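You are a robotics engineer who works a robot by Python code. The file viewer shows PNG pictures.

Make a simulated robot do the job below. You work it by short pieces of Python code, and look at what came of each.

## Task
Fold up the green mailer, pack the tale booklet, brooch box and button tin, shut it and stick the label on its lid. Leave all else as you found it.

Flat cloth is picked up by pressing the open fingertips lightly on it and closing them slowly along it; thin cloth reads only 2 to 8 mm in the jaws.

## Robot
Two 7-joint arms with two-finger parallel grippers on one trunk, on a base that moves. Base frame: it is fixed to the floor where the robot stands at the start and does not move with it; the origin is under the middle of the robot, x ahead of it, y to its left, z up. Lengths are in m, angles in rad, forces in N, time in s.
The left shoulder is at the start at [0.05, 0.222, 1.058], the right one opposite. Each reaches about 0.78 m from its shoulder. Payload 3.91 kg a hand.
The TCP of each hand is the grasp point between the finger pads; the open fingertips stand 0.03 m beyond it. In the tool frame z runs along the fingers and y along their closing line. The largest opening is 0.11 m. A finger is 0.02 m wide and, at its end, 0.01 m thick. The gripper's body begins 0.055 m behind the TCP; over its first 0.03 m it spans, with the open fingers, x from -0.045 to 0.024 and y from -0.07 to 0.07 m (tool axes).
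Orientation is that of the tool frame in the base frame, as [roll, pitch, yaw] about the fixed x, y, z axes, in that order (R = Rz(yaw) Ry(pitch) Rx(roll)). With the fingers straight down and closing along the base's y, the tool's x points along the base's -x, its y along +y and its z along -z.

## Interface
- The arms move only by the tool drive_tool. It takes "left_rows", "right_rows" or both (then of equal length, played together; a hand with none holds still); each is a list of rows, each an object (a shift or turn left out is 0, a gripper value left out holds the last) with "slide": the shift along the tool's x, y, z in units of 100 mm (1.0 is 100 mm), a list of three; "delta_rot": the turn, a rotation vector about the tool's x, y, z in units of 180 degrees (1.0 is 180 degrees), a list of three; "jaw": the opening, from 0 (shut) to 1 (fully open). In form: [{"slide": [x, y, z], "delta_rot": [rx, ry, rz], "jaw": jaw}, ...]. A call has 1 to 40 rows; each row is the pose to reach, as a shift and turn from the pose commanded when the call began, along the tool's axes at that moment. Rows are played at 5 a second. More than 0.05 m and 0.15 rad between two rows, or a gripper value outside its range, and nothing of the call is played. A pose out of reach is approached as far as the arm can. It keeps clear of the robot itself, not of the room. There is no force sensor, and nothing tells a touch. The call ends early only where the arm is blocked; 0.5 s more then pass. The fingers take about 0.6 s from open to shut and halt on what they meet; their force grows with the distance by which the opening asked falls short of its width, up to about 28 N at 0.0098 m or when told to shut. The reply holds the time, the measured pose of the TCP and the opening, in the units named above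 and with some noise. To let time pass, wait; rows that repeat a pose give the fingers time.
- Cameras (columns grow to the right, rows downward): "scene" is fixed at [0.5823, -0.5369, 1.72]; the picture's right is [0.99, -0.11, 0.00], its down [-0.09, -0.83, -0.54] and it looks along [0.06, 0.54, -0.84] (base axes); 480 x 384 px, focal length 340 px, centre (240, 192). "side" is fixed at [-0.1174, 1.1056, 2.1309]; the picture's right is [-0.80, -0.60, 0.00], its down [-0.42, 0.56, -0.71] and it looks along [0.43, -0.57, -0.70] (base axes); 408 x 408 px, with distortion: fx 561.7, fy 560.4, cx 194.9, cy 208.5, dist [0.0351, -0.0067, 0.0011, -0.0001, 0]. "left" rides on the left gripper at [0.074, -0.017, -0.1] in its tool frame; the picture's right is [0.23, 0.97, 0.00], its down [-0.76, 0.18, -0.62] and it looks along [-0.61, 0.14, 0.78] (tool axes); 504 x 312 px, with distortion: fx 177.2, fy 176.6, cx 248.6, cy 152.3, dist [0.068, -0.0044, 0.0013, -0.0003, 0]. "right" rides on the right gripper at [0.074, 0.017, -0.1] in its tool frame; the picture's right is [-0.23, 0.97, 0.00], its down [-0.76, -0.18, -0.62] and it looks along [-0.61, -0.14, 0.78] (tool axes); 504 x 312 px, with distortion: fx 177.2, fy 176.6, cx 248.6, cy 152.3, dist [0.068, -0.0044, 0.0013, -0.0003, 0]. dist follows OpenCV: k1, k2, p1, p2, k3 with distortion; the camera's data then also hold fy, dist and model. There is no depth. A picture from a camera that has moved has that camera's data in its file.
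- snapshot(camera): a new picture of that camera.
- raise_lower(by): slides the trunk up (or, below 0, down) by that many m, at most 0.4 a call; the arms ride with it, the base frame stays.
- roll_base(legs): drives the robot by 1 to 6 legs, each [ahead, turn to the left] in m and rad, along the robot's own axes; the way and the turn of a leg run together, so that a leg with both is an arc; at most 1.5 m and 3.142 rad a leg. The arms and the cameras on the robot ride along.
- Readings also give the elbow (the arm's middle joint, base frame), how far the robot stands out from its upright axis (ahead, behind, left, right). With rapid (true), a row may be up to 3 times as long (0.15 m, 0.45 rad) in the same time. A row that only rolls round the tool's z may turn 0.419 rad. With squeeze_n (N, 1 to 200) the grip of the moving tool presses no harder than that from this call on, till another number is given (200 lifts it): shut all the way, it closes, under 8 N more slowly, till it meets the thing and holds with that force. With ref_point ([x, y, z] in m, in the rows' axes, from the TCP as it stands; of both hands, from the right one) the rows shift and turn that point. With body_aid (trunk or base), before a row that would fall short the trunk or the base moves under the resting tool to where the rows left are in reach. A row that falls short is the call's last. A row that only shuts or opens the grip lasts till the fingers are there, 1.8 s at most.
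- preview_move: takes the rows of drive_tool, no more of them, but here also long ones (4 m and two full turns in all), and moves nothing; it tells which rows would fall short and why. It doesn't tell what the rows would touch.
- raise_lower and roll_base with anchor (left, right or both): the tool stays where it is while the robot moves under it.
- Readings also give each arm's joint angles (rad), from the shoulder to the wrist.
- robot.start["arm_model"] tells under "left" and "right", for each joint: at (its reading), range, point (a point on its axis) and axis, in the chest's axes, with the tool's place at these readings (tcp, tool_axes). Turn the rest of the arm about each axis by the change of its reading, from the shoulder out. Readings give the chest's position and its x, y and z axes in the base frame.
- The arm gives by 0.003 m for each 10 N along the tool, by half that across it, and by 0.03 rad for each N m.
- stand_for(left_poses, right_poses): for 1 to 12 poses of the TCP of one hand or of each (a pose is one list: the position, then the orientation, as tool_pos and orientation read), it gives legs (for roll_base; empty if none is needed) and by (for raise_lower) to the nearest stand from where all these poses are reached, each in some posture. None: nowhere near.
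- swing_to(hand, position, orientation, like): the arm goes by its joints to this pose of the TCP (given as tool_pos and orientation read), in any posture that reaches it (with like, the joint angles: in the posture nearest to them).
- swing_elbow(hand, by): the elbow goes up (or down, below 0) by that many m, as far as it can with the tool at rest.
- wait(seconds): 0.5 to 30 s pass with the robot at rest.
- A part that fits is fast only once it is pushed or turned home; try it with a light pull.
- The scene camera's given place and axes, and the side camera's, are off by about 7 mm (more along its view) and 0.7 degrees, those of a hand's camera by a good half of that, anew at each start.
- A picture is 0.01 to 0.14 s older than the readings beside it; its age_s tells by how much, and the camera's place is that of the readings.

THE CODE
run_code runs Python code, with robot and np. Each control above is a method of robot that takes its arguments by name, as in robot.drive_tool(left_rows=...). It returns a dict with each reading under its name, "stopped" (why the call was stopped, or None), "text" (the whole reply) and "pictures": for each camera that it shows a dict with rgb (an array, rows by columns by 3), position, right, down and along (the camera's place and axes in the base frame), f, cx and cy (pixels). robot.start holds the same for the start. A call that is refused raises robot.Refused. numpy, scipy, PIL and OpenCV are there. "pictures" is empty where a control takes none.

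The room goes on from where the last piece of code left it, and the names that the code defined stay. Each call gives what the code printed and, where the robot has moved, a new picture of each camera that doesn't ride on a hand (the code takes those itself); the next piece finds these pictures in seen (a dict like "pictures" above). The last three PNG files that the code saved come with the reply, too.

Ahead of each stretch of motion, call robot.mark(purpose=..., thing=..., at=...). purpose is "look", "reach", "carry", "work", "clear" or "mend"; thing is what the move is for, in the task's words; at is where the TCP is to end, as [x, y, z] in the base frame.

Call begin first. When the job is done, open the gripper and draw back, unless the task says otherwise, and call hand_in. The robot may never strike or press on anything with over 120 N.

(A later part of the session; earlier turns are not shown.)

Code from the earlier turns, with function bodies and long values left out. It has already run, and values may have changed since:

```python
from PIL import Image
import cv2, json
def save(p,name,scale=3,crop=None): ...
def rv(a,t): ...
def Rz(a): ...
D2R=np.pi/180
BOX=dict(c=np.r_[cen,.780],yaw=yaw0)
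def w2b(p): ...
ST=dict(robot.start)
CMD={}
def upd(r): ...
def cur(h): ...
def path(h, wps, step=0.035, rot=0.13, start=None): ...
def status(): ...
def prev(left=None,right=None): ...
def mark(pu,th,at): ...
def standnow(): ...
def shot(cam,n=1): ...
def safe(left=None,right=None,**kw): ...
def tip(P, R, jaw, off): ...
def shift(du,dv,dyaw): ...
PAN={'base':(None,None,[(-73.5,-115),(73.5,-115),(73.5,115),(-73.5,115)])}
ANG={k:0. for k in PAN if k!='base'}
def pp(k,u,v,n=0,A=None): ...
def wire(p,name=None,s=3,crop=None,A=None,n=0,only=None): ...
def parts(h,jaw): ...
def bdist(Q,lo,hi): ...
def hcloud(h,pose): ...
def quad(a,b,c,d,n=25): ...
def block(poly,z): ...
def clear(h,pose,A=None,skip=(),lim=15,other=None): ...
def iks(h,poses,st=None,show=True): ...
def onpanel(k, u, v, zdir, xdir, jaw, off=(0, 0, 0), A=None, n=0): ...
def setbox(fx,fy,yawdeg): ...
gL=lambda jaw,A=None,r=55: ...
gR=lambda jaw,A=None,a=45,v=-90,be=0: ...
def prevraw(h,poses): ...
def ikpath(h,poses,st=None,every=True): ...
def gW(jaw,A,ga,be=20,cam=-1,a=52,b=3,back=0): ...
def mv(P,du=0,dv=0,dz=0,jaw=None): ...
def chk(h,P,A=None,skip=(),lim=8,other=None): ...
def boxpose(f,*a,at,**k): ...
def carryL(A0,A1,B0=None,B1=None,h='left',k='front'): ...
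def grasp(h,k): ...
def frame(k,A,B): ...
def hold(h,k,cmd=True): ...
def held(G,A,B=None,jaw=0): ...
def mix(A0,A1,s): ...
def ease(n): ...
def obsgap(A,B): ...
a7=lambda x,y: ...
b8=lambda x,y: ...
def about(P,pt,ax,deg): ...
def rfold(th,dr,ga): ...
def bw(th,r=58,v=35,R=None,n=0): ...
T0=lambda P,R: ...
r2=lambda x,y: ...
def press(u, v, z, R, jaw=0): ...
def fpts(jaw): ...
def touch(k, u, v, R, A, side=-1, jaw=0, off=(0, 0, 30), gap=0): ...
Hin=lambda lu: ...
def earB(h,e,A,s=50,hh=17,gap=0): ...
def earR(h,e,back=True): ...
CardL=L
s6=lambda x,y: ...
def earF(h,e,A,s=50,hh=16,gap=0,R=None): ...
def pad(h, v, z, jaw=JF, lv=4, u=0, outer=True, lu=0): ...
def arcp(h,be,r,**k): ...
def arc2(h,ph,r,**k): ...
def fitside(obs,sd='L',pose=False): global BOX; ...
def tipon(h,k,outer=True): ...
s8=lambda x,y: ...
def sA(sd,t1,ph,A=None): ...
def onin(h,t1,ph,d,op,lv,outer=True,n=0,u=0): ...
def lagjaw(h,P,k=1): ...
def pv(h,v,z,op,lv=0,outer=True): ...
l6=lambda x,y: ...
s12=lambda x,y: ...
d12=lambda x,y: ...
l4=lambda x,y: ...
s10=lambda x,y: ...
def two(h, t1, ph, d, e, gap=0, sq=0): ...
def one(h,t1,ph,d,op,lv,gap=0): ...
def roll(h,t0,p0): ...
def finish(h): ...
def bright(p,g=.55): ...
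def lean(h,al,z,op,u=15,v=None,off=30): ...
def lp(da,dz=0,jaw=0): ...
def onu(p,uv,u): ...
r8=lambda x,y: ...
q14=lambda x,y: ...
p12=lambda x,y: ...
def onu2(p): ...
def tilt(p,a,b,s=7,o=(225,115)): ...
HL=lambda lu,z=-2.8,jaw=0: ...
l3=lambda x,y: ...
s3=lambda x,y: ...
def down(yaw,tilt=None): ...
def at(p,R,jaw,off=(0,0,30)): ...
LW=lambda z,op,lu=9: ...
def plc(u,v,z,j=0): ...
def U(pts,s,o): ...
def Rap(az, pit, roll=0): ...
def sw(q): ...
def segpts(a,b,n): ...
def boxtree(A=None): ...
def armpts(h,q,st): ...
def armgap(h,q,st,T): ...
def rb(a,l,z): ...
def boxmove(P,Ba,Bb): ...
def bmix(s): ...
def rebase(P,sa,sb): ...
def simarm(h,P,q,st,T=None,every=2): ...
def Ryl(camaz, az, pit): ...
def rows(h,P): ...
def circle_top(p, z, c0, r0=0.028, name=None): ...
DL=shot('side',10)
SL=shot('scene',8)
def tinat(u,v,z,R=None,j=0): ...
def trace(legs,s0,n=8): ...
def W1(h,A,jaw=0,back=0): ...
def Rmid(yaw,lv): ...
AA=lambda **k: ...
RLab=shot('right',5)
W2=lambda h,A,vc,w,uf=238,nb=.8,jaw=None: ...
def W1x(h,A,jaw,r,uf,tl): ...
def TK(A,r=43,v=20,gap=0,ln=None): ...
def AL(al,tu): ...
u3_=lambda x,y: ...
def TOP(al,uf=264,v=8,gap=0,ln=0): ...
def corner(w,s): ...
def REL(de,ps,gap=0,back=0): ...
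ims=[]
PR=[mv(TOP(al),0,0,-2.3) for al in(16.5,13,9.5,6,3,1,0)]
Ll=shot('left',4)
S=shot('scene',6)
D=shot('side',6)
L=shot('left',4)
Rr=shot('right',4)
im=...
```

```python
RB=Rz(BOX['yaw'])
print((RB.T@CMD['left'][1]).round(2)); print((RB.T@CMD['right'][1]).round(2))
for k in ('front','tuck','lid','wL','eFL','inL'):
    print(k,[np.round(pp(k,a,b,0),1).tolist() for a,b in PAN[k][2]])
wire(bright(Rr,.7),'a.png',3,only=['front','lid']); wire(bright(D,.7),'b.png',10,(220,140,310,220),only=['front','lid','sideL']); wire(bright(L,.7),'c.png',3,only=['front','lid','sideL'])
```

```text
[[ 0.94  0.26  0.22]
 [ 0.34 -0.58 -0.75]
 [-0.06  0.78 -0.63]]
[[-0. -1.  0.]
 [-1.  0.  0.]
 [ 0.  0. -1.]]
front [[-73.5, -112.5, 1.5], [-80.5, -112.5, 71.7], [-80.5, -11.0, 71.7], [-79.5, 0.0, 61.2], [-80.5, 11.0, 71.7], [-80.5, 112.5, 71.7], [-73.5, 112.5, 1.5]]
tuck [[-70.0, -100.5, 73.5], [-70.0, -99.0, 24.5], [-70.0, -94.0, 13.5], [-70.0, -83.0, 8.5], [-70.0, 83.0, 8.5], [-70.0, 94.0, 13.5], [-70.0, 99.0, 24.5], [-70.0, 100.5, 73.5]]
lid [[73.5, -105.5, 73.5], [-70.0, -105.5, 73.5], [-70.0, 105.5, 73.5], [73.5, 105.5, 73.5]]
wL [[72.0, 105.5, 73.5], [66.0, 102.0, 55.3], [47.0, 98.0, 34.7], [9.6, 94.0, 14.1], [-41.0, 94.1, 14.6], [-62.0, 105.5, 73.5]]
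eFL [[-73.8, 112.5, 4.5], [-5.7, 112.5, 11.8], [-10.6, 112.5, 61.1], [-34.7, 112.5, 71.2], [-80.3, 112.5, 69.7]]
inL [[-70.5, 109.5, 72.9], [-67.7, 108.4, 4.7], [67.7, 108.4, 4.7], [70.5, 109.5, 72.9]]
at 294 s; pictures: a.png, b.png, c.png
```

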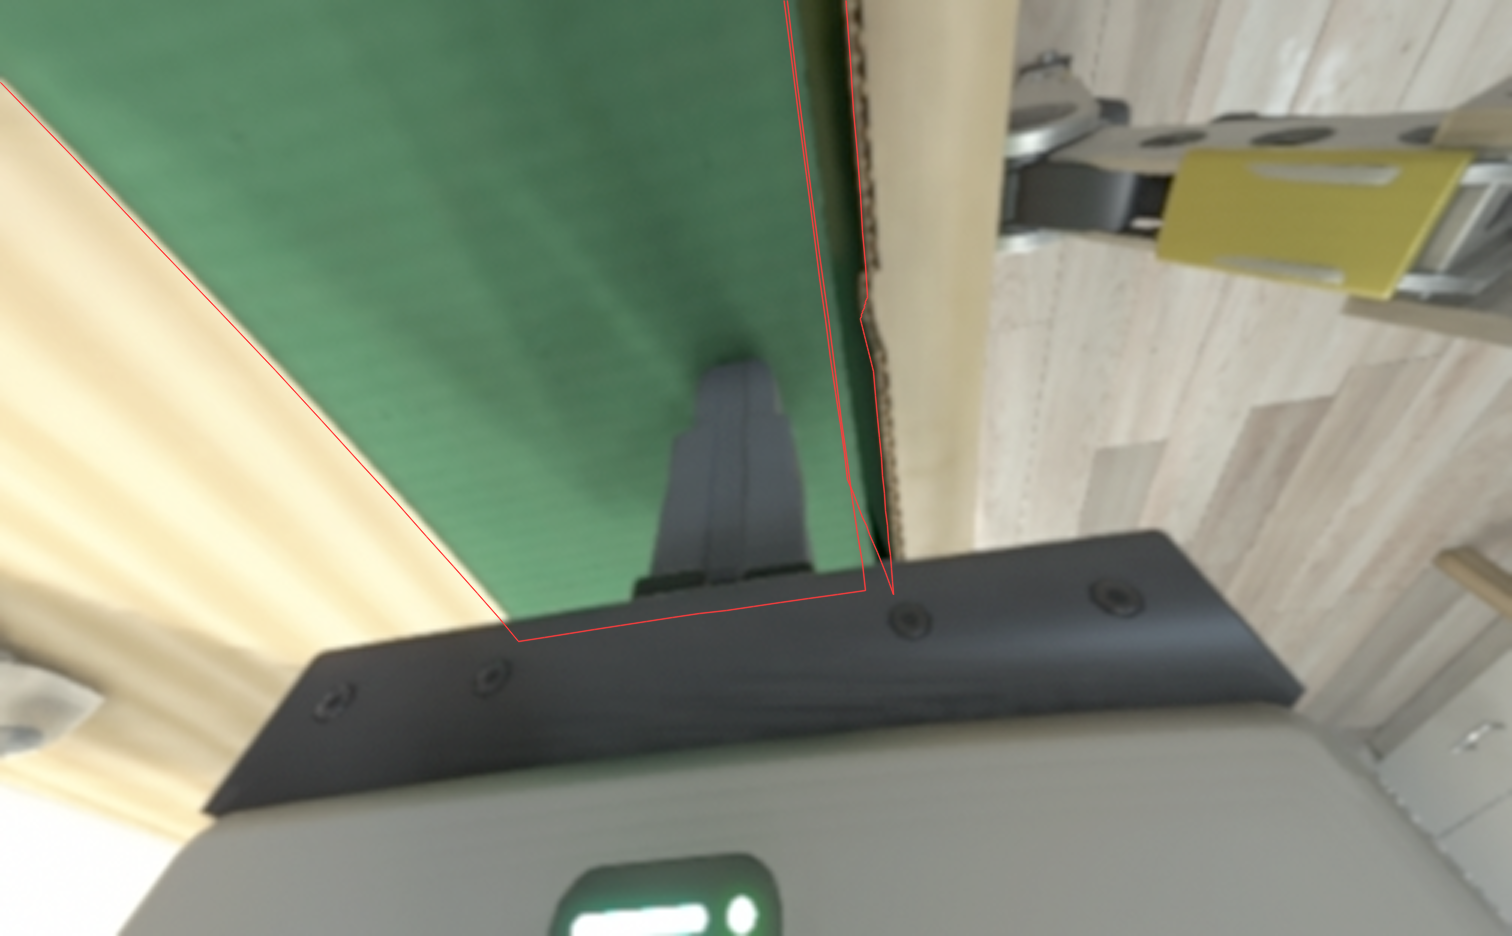

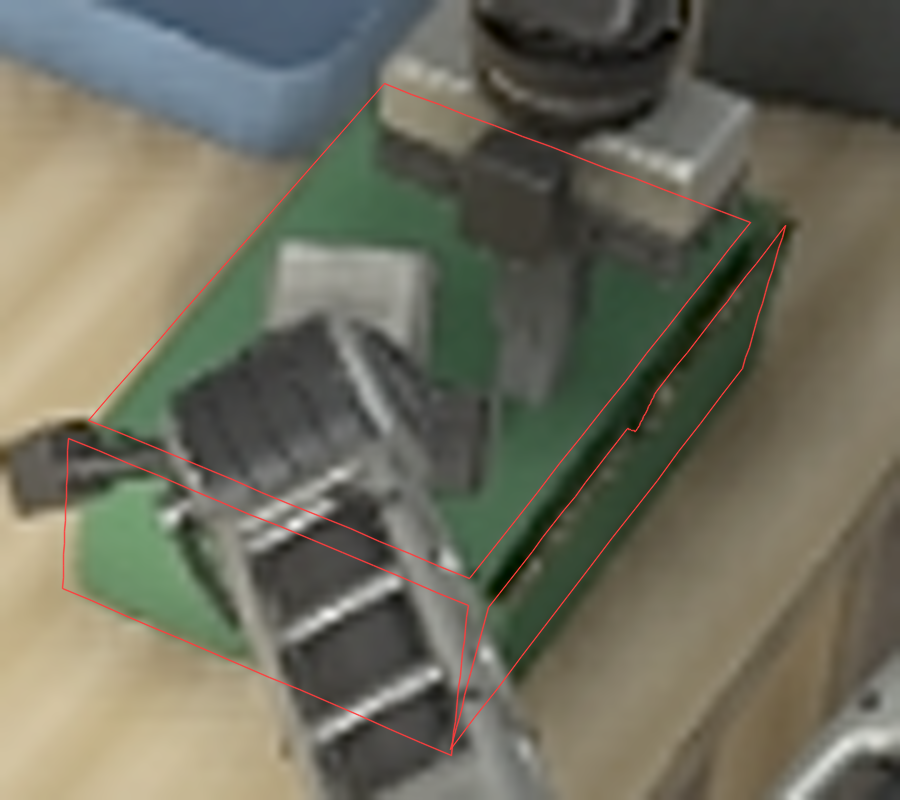

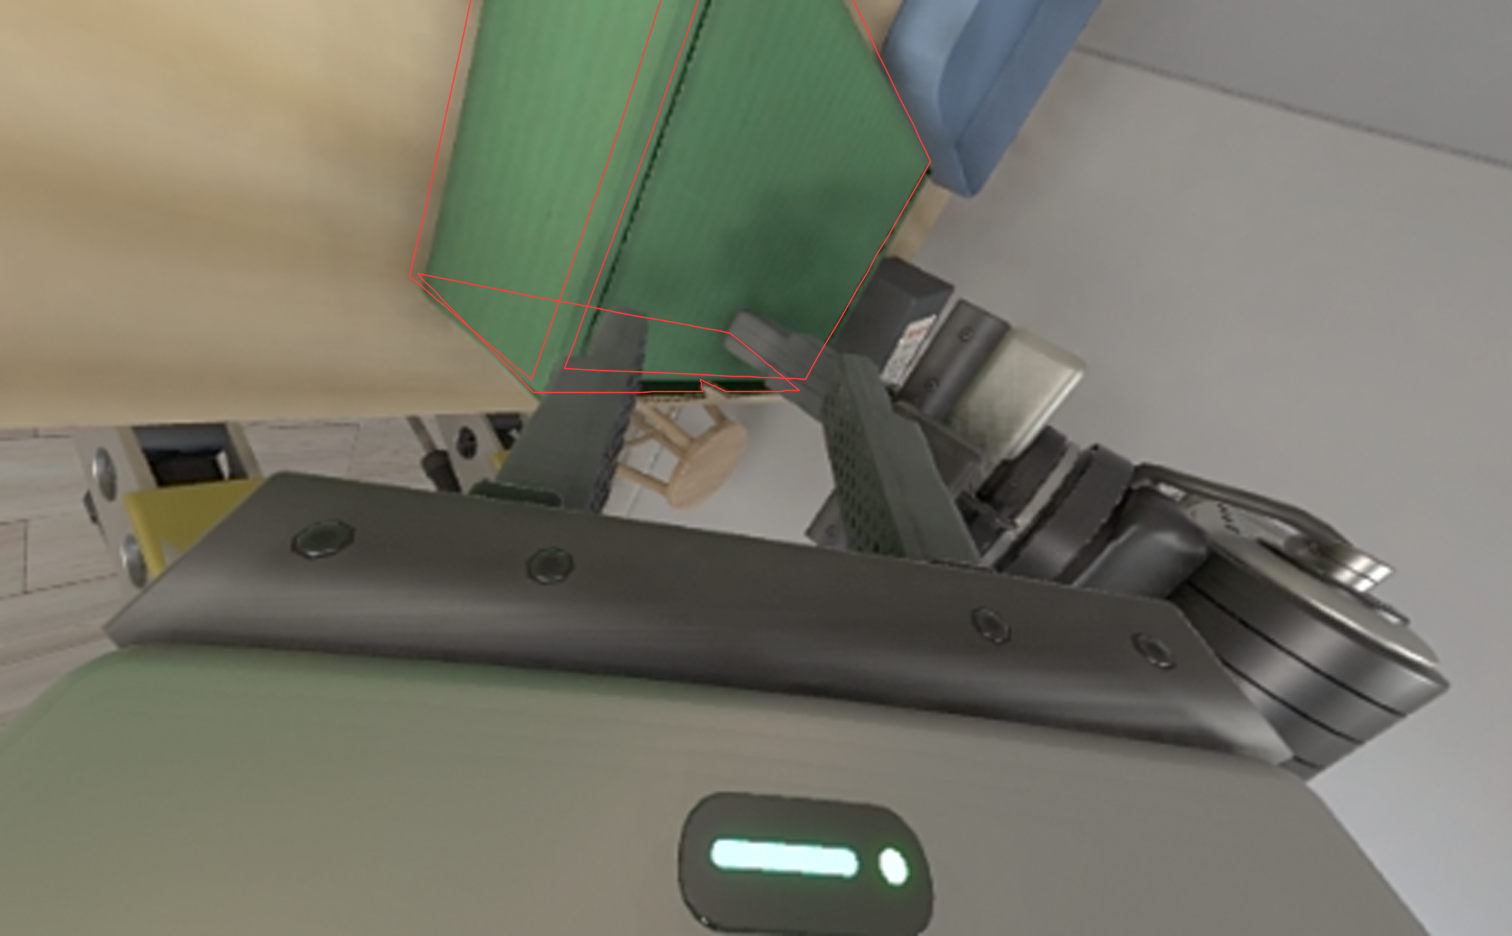

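```python
print({h:[np.round(j['range'],2).tolist() for j in robot.start['arm_model'][h]['joints']] if 'joints' in robot.start['arm_model'][h] else robot.start['arm_model'][h].keys() for h in('left',)})
shift(-1.5,0,0)
RL=RB@rv([0,0,1],12*D2R)@RB.T@CMD['left'][1]
print((RB.T@RL).round(2))
def FW(ang,gap=0,v=42,z=58,R=None):
    R=RL if R is None else R
    P=tip((-80,v,z),R,0,(0,0,30)); Q=w2b(P[0]+fpts(0)/1000@R.T); ok=(Q[:,2]<72)&(Q[:,1]<113)
    wall=-75-(Q[ok,2]-1.5)/np.tan(ang*D2R); return mv(P,du=(wall-Q[ok,0]).min()-gap)
P1=FW(84.3,8); P2=FW(90,0); print(w2b(P1[0]),w2b(P2[0]))
PL=path('left',[(mv(P1,du=-8,dv=30,dz=45)[0],RL,0),P1],step=.03)
chk('left',PL+[P2],lim=12,other=[mv(cur('right'),dz=-5)])
st=standnow(); TB=boxtree(None)
simarm('left',PL+[P2],np.array(ST['left_joint angles']),st,TB,1); prev(PL+[P2])
```

```text
{'left': dict_keys(['at', 'range', 'point', 'axis', 'slides', 'tcp', 'tool_axes'])}
[[ 0.85  0.37  0.37]
 [ 0.52 -0.51 -0.68]
 [-0.06  0.78 -0.63]]
[-111.1028   62.4972   76.8115] [-96.6446  62.4972  76.8115]
left 5 ['f+/front 8']
left 6 ['f+/front -2', 'f-/front -1', 'f+/lid 7', 'f+/tuck 4', 'f-/tuck 7']
0 [ 0.501 -0.068  0.923] [ 0.46  1.3  -0.81  2.3   1.56 -0.66 -2.01] 0.0 elb [0.24 0.27 1.07] d 0.276 arm box/card 192 357 hand card 280 xmax 0.565 zmin 0.881
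1 [ 0.48  -0.079  0.915] [ 0.4   1.33 -0.85  2.39  1.33 -0.58 -1.79] 0.0 elb [0.23 0.27 1.08] d 0.251 arm box/card 185 381 hand card 301 xmax 0.538 zmin 0.879
2 [ 0.46  -0.091  0.908] [ 0.32  1.33 -0.87  2.48  1.03 -0.55 -1.52] 0.0 elb [0.22 0.27 1.07] d 0.228 arm box/card 181 406 hand card 323 xmax 0.512 zmin 0.876
3 [ 0.443 -0.103  0.898] [ 0.22  1.29 -0.87  2.5   0.76 -0.58 -1.32] 0.017 elb [0.22 0.27 1.06] d 0.222 arm box/card 173 417 hand card 341 xmax 0.490 zmin 0.871
4 [ 0.448 -0.117  0.877] [ 0.21  1.18 -0.9   2.48  0.69 -0.61 -1.33] 0.0 elb [0.22 0.25 1.03] d 0.229 arm box/card 154 418 hand card 338 xmax 0.495 zmin 0.850
5 [ 0.453 -0.13   0.857] [ 0.2   1.09 -0.94  2.42  0.62 -0.63 -1.34] 0.0 elb [0.22 0.24 1.  ] d 0.246 arm box/card 131 412 hand card 336 xmax 0.500 zmin 0.829
6 [ 0.467 -0.129  0.857] [ 0.25  1.07 -0.95  2.38  0.69 -0.64 -1.38] 0.0 elb [0.23 0.24 1.  ] d 0.256 arm box/card 124 401 hand card 326 xmax 0.514 zmin 0.829
left hand would fall short: row 4 (row 4: joint 4 at its end (1 is at the shoulder); short by 0.012 m and 0.017 rad; another posture of the arm reaches the last pose; with body_aid the robot looks for a place from which the rows are in reach)
at 294 s; pictures: scene, side
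```

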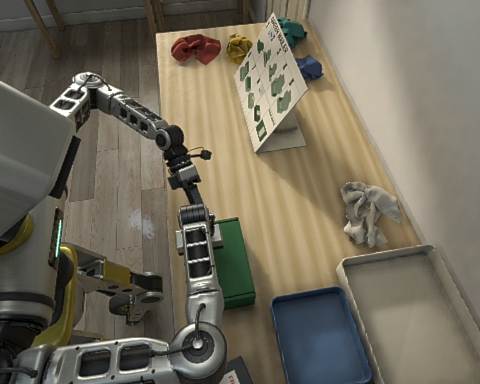

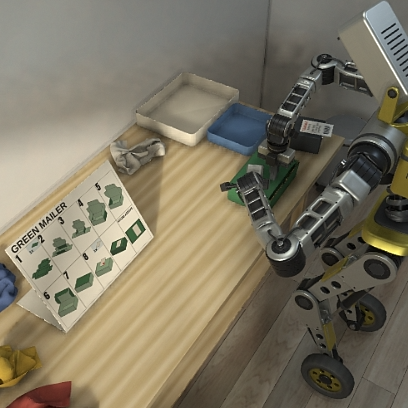

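```python
RL=CMD['left'][1]
P1=FW(84.3,7); P2=FW(90,0); print(w2b(P1[0]),w2b(P2[0]))
PL=path('left',[(mv(P1,du=-4,dv=32,dz=44)[0],RL,0),P1],step=.03)
chk('left',PL+[P2],lim=12,other=[mv(cur('right'),dz=-5)])
simarm('left',PL+[P2],np.array(ST['left_joint angles']),st,TB,1); prev(PL+[P2])
```

```text
[-105.7502   64.383    76.8115] [-92.292   64.383   76.8115]
left 4 ['f+/front 8', 'f-/front 11']
left 5 ['f+/front -3', 'f-/front -2', 'g+/front 9', 'g-/front 6', 'f+/lid 6', 'f-/lid 11', 'f+/tuck 4', 'f-/tuck 7']
0 [ 0.499 -0.069  0.921] [ 0.46  1.28 -0.8   2.27  1.63 -0.69 -2.1 ] 0.0 elb [0.24 0.27 1.07] d 0.282 arm box/card 191 351 hand card 278 xmax 0.569 zmin 0.880
1 [ 0.476 -0.082  0.911] [ 0.41  1.3  -0.84  2.35  1.51 -0.63 -2.02] 0.0 elb [0.23 0.27 1.07] d 0.263 arm box/card 180 370 hand card 298 xmax 0.546 zmin 0.877
2 [ 0.453 -0.095  0.901] [ 0.36  1.31 -0.88  2.41  1.35 -0.58 -1.91] 0.0 elb [0.23 0.27 1.07] d 0.246 arm box/card 173 388 hand card 317 xmax 0.523 zmin 0.874
3 [ 0.455 -0.111  0.879] [ 0.34  1.21 -0.93  2.38  1.21 -0.6  -1.85] 0.0 elb [0.23 0.26 1.04] d 0.256 arm box/card 148 384 hand card 317 xmax 0.525 zmin 0.852
4 [ 0.458 -0.128  0.857] [ 0.32  1.11 -0.97  2.32  1.1  -0.61 -1.82] 0.0 elb [0.24 0.24 1.02] d 0.270 arm box/card 121 379 hand card 316 xmax 0.528 zmin 0.829
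5 [ 0.472 -0.127  0.857] [ 0.37  1.09 -0.98  2.28  1.15 -0.62 -1.86] 0.0 elb [0.25 0.24 1.01] d 0.281 arm box/card 116 369 hand card 306 xmax 0.541 zmin 0.829
every row is in reach
at 294 s; pictures: scene, side
```

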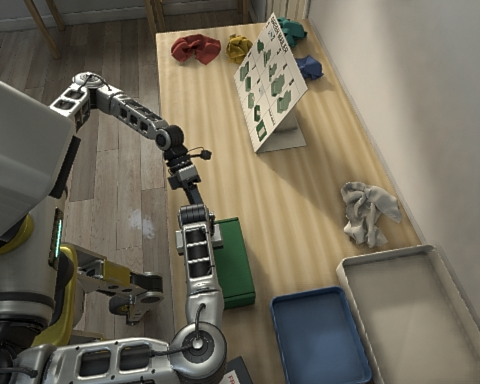

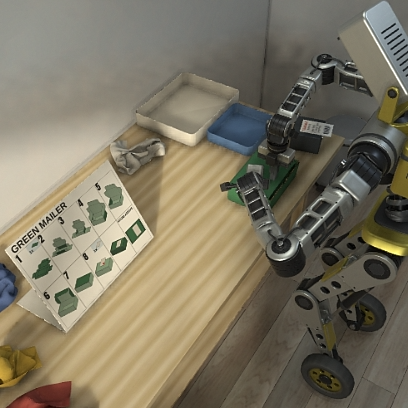

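```python
mark('work','mailer: press the lid home and square its front wall',P1[0])
R0=cur('right')
safe(left=PL,right=[mv(R0,dz=-4*(i+1)/len(PL)) for i in range(len(PL))])
L=shot('left',3); Rr=shot('right',3)
wire(bright(Rr,.7),'a.png',2.5,only=['front','lid']); wire(bright(L,.7),'c.png',2.5,only=['front','lid','sideL'])
```

```text
left box [-110.2   63.4   77.2] err [-4.5 -1.   0.4] rot [-0.  -0.  -0.1] w 0.0 q [ 0.3   1.11 -0.95  2.34  1.09 -0.61 -1.82]
right box [-43.2   8.4 100.1] err [0.3 0.4 1.4] rot [ 0.1 -0.2 -0.1] w 0.0001 q [ 1.52  0.13 -1.79  1.71  1.49 -1.35  0.02]
t 295.2 base [0.169, -0.2426, 0.068] chest [0.1663, -0.243, 1.1515]
at 295 s; pictures: scene, side, a.png, c.png
```

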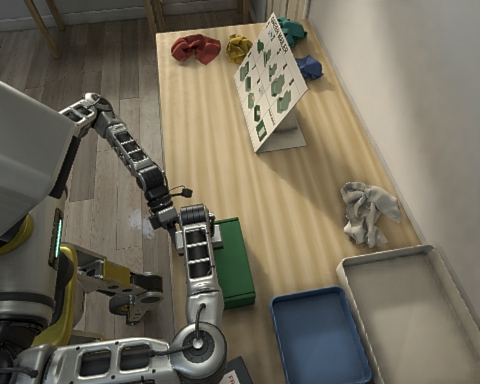

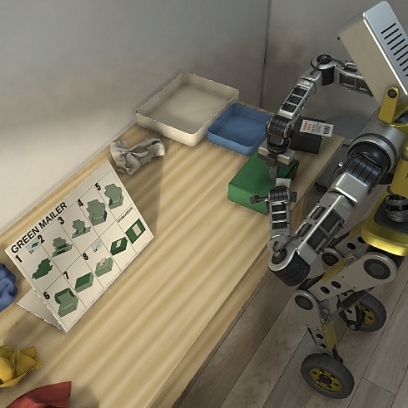

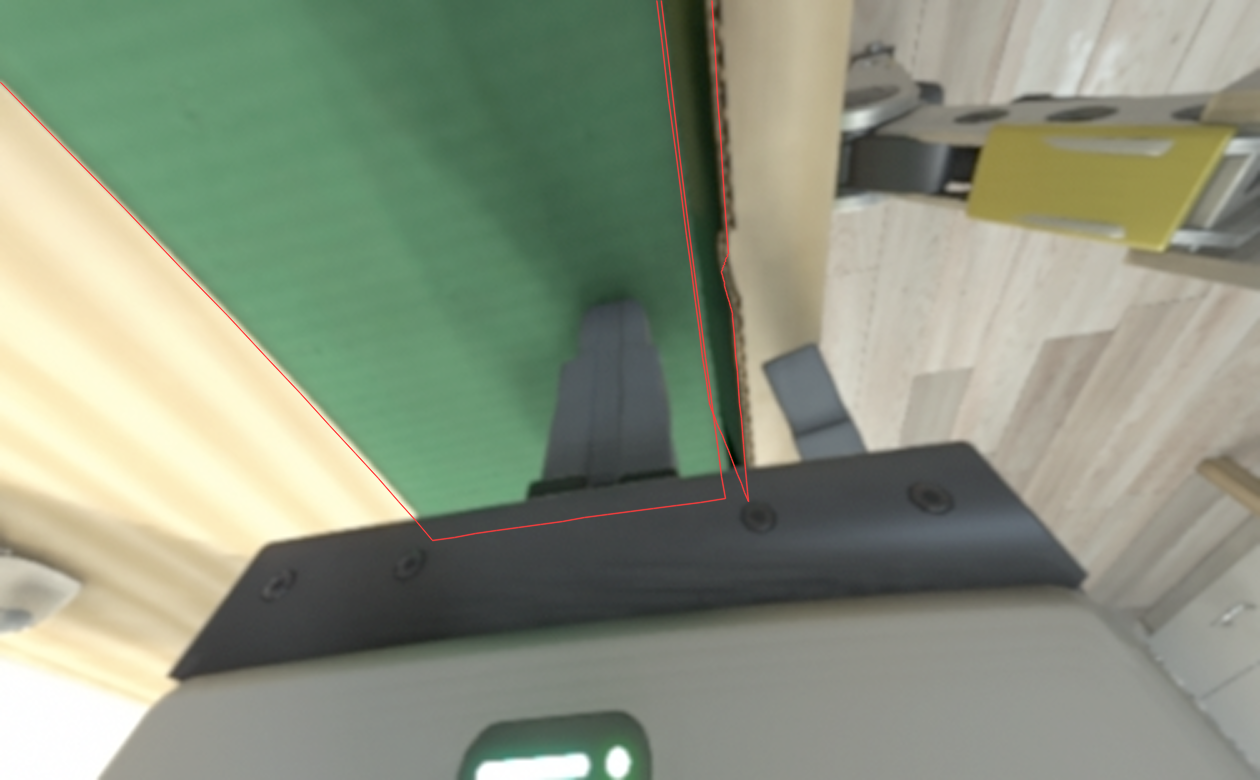

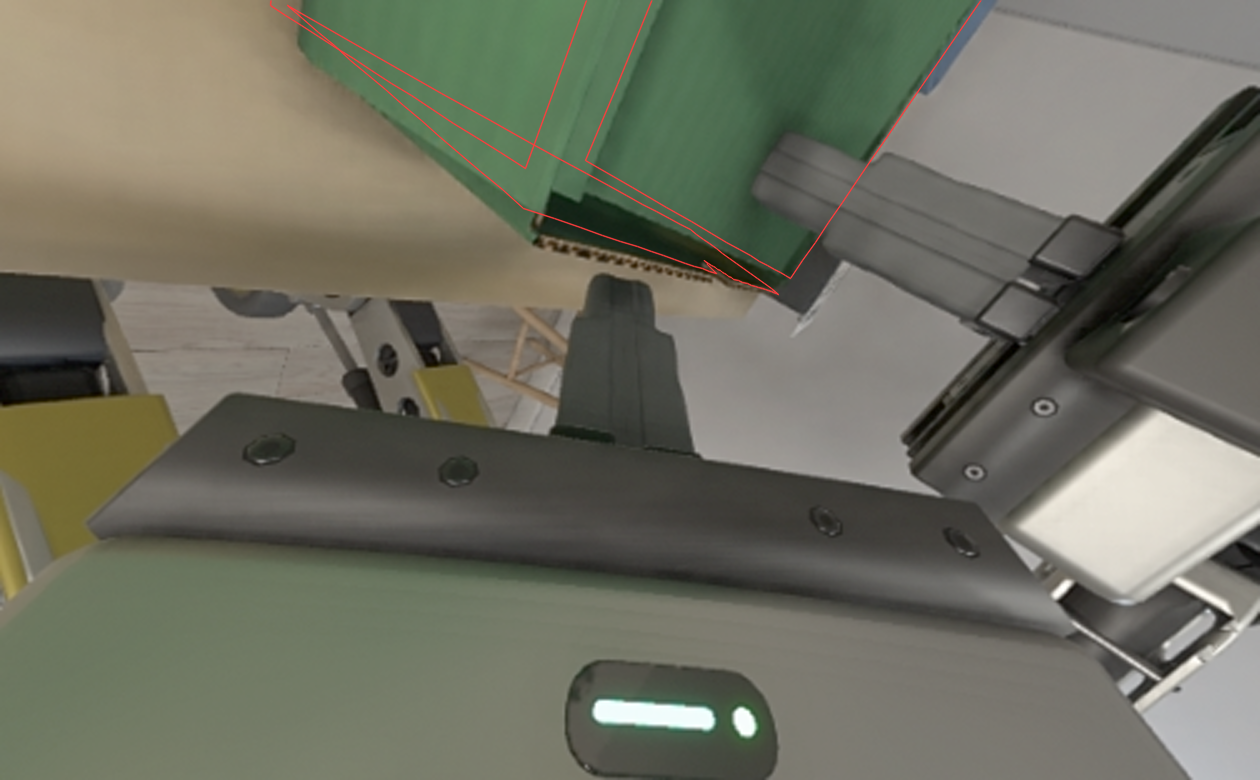

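```python
R0=cur('right')
safe(right=[mv(R0,dz=-2.5),mv(R0,dz=-5)])
L=shot('left',3); save(bright(L,.7),'c.png',4,(100,0,400,160))
```

```text
left box [-109.8   63.9   78.7] err [-4.  -0.5  1.9] rot [ 0.1 -0.1 -0.1] w 0.0 q [ 0.3   1.12 -0.95  2.34  1.09 -0.61 -1.82]
right box [-43.2   8.4  99.9] err [0.3 0.4 6.2] rot [ 0.2 -0.2 -0. ] w 0.0001 q [ 1.52  0.13 -1.79  1.71  1.49 -1.35  0.02]
t 295.7 base [0.169, -0.2427, 0.068] chest [0.1666, -0.2447, 1.1504]
at 296 s; pictures: scene, side, c.png
```

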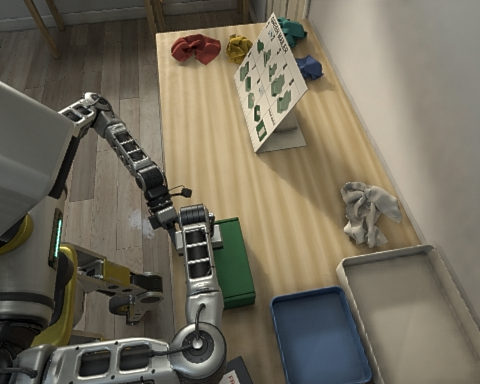

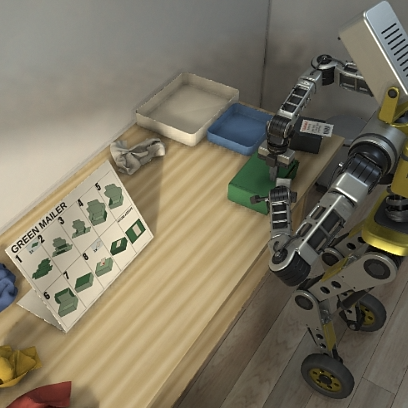

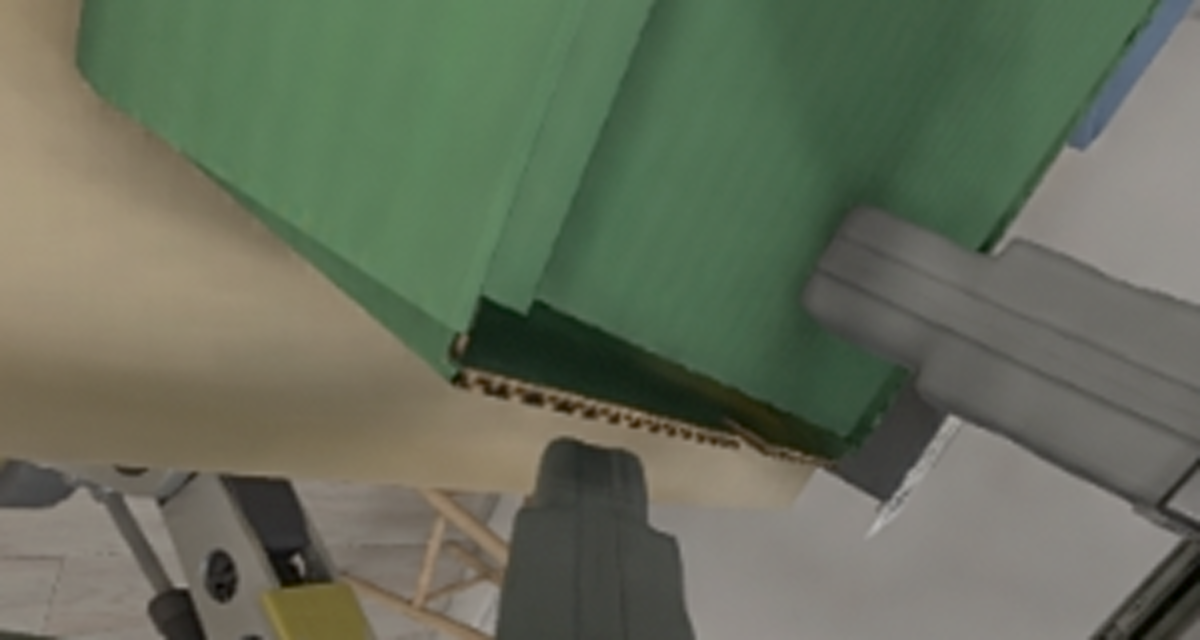

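```python
PL=path('left',[mv(P2,du=-1)],step=.005)
safe(left=PL)
L=shot('left',3); Rr=shot('right',3); save(bright(L,.7),'c.png',4,(100,0,400,160)); wire(bright(Rr,.7),'a.png',2.5,only=['front','lid'])
```

```text
left box [-97.8  62.6  77.9] err [-4.5 -1.7  1.1] rot [-0.1  0.1 -0.4] w 0.0 q [ 0.34  1.09 -0.95  2.29  1.16 -0.63 -1.87]
right box [-43.2   8.5  99.9] err [0.3 0.5 6.2] rot [ 0.1 -0.2 -0.1] w 0.0001 q [ 1.52  0.13 -1.79  1.71  1.49 -1.35  0.02]
t 296.9 base [0.169, -0.2426, 0.068] chest [0.1662, -0.2445, 1.1502]
at 297 s; pictures: scene, side, c.png, a.png
```

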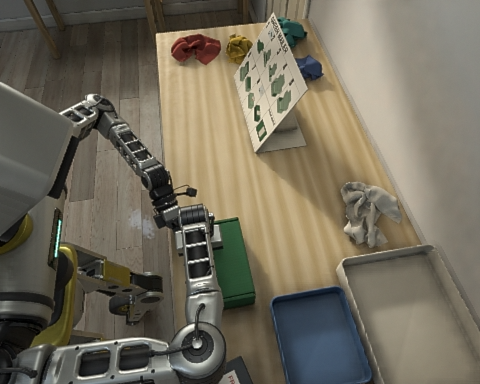

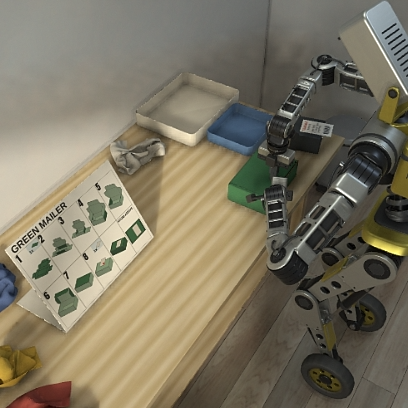

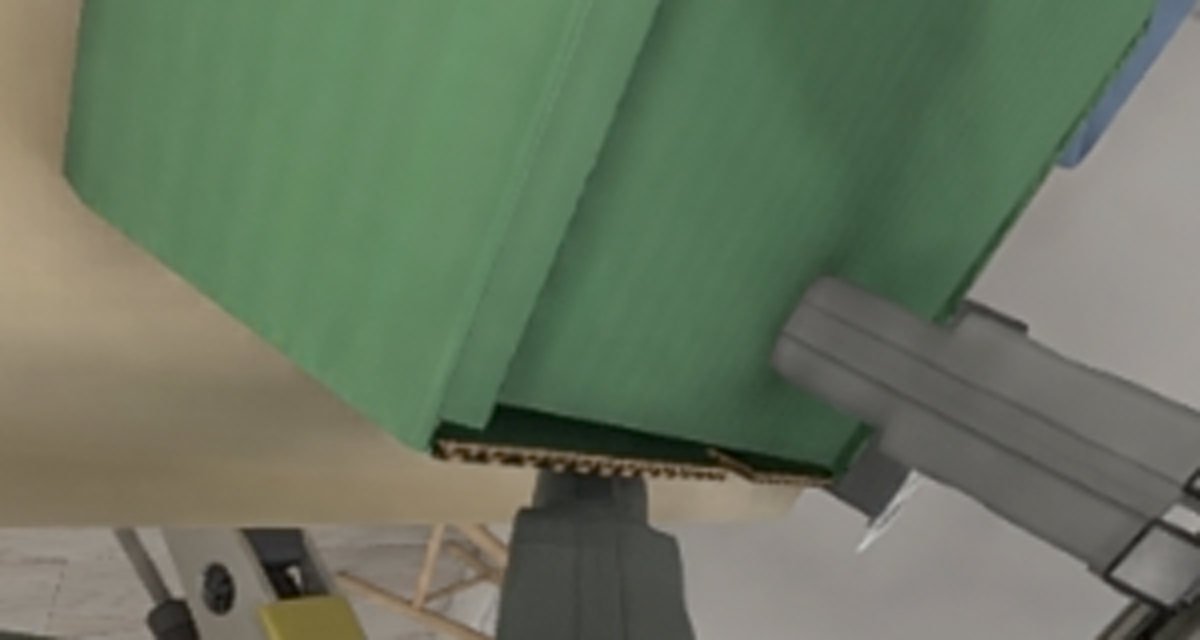

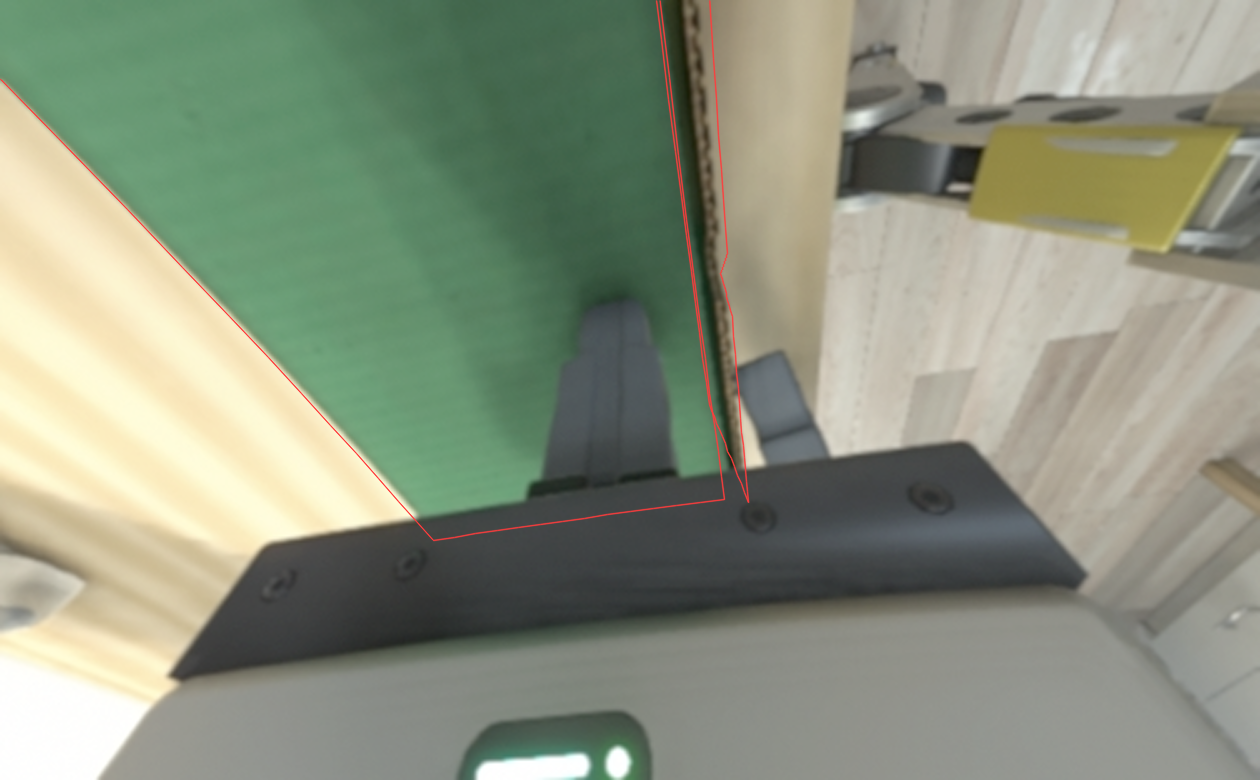

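```python
Pp=mv(P2,du=1.5)
safe(left=[Pp]); upd(robot.wait(seconds=2))
L=shot('left',3); save(bright(L,.7),'b.png',4,(100,0,400,160))
Pb=mv(P2,du=-14,dv=14,dz=12)
mark('clear','mailer',Pb[0])
safe(left=path('left',[mv(P2,du=-9),Pb],step=.012))
L=shot('left',3); Rr=shot('right',3); save(bright(L,.7),'c.png',4,(100,0,400,160)); wire(bright(Rr,.7),'a.png',2.5,only=['front','lid'])
```

```text
left box [-94.9  63.2  77.9] err [-4.1 -1.2  1.1] rot [-0.1  0.2 -0.5] w 0.0 q [ 0.35  1.09 -0.95  2.28  1.17 -0.63 -1.88]
right box [-43.1   8.5  99.9] err [0.4 0.5 6.2] rot [ 0.1 -0.2 -0.1] w 0.0001 q [ 1.52  0.13 -1.79  1.71  1.49 -1.35  0.02]
t 297.5 base [0.169, -0.2426, 0.068] chest [0.1663, -0.2446, 1.1502]
left box [-106.7   78.1   89.1] err [-0.4 -0.3  0.3] rot [ 0.  -0.1 -0.2] w 0.0 q [ 0.32  1.19 -0.94  2.35  1.2  -0.59 -1.88]
right box [-43.1   8.5  99.9] err [0.4 0.5 6.2] rot [ 0.1 -0.2 -0.1] w 0.0001 q [ 1.52  0.13 -1.79  1.71  1.49 -1.35  0.02]
t 300.6 base [0.169, -0.2426, 0.068] chest [0.1667, -0.2447, 1.1502]
at 301 s; pictures: scene, side, b.png, c.png, a.png
```

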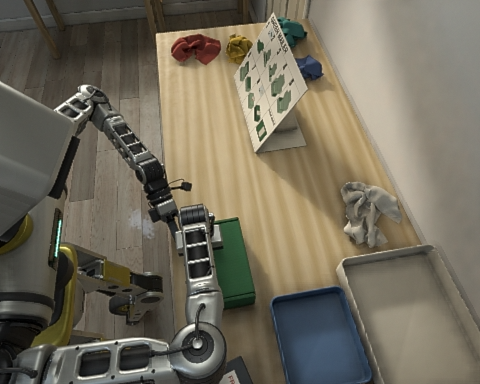

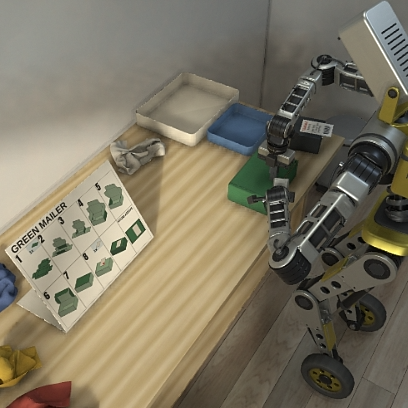

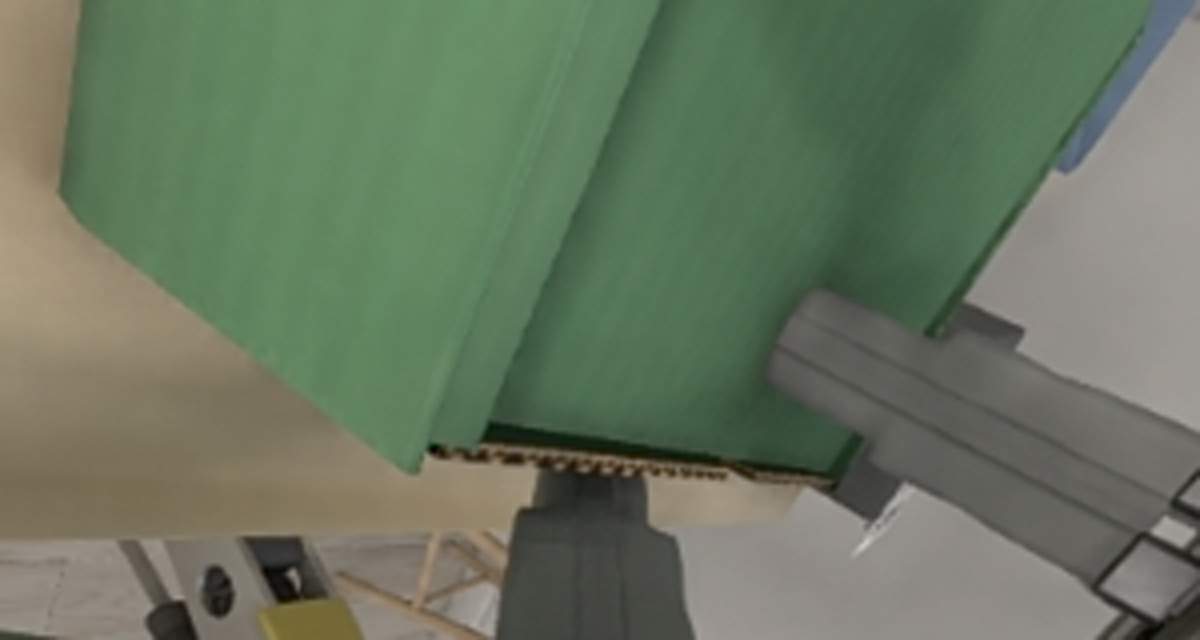

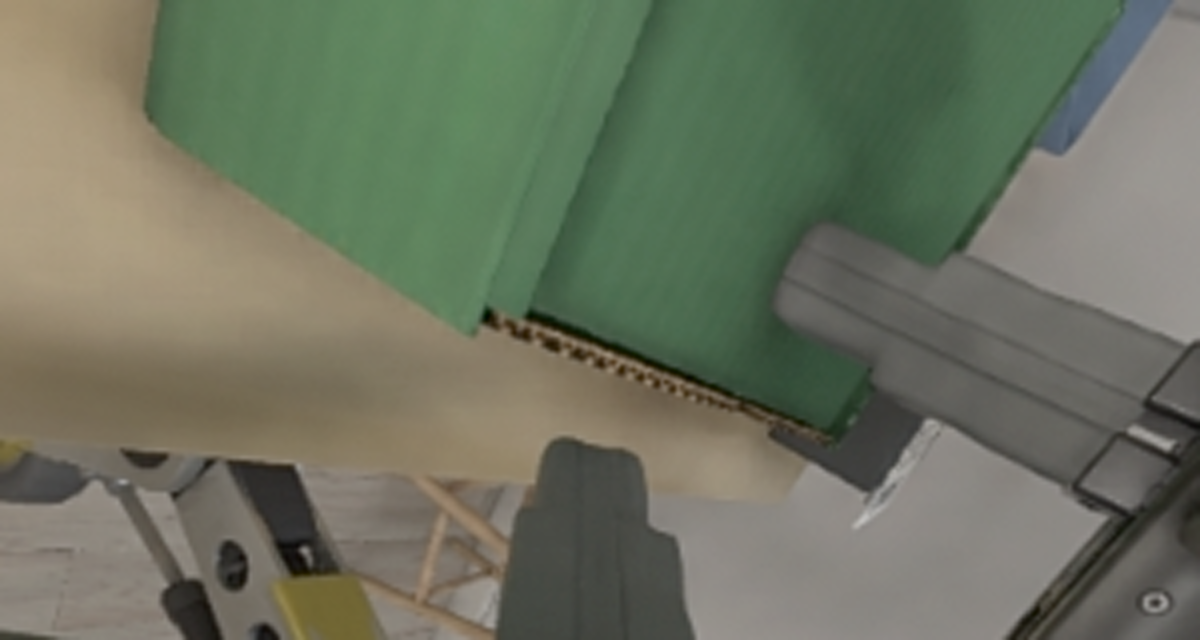

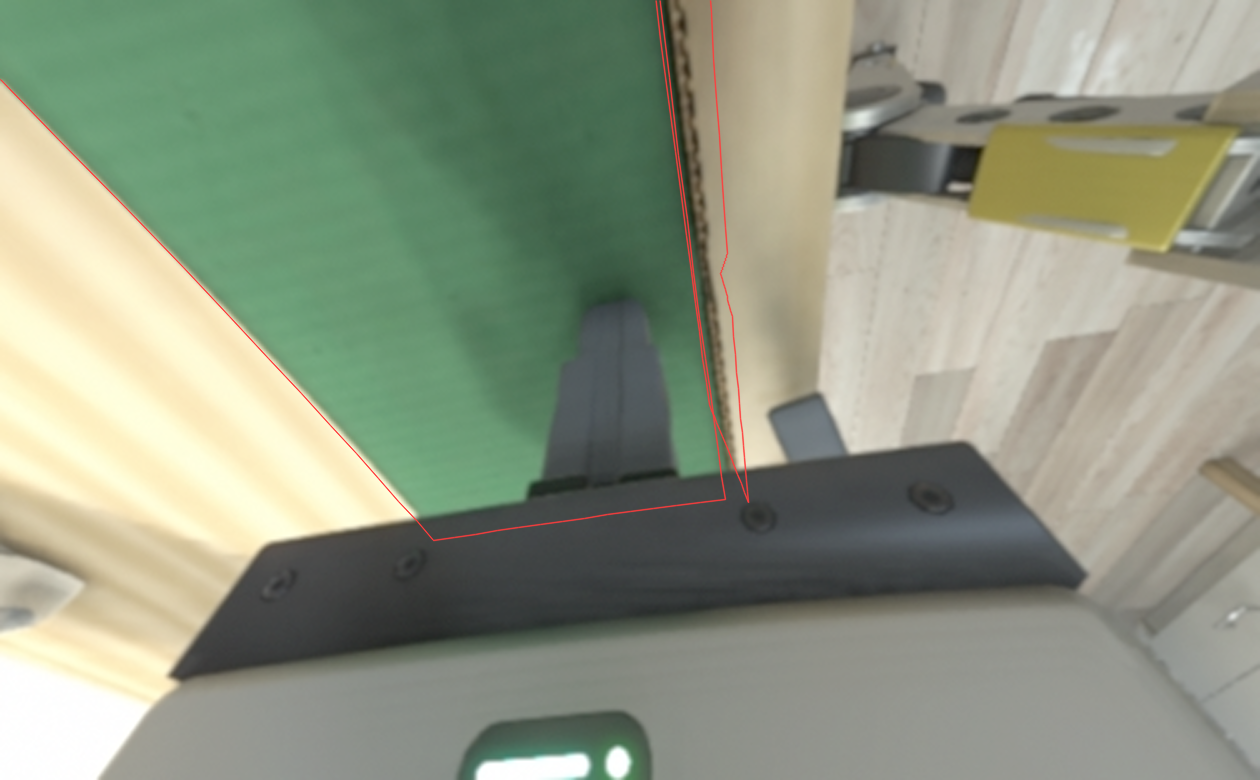

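```python
ANG['front']=90
D2=shot('side',10); L2=shot('left',6)
save(bright(D2,.8),'a.png',16,(280,100,350,165))
save(CardL,'b.png',3)
save(bright(RLab,.8),'c.png',3)
print(type(SL),type(DL),RLab['position'],CardL['position'])
```

```text
<class 'dict'> <class 'dict'> [ 0.5237 -0.235   1.0555] [0.6379 0.3326 0.8669]
at 301 s; pictures: a.png, b.png, c.png
```

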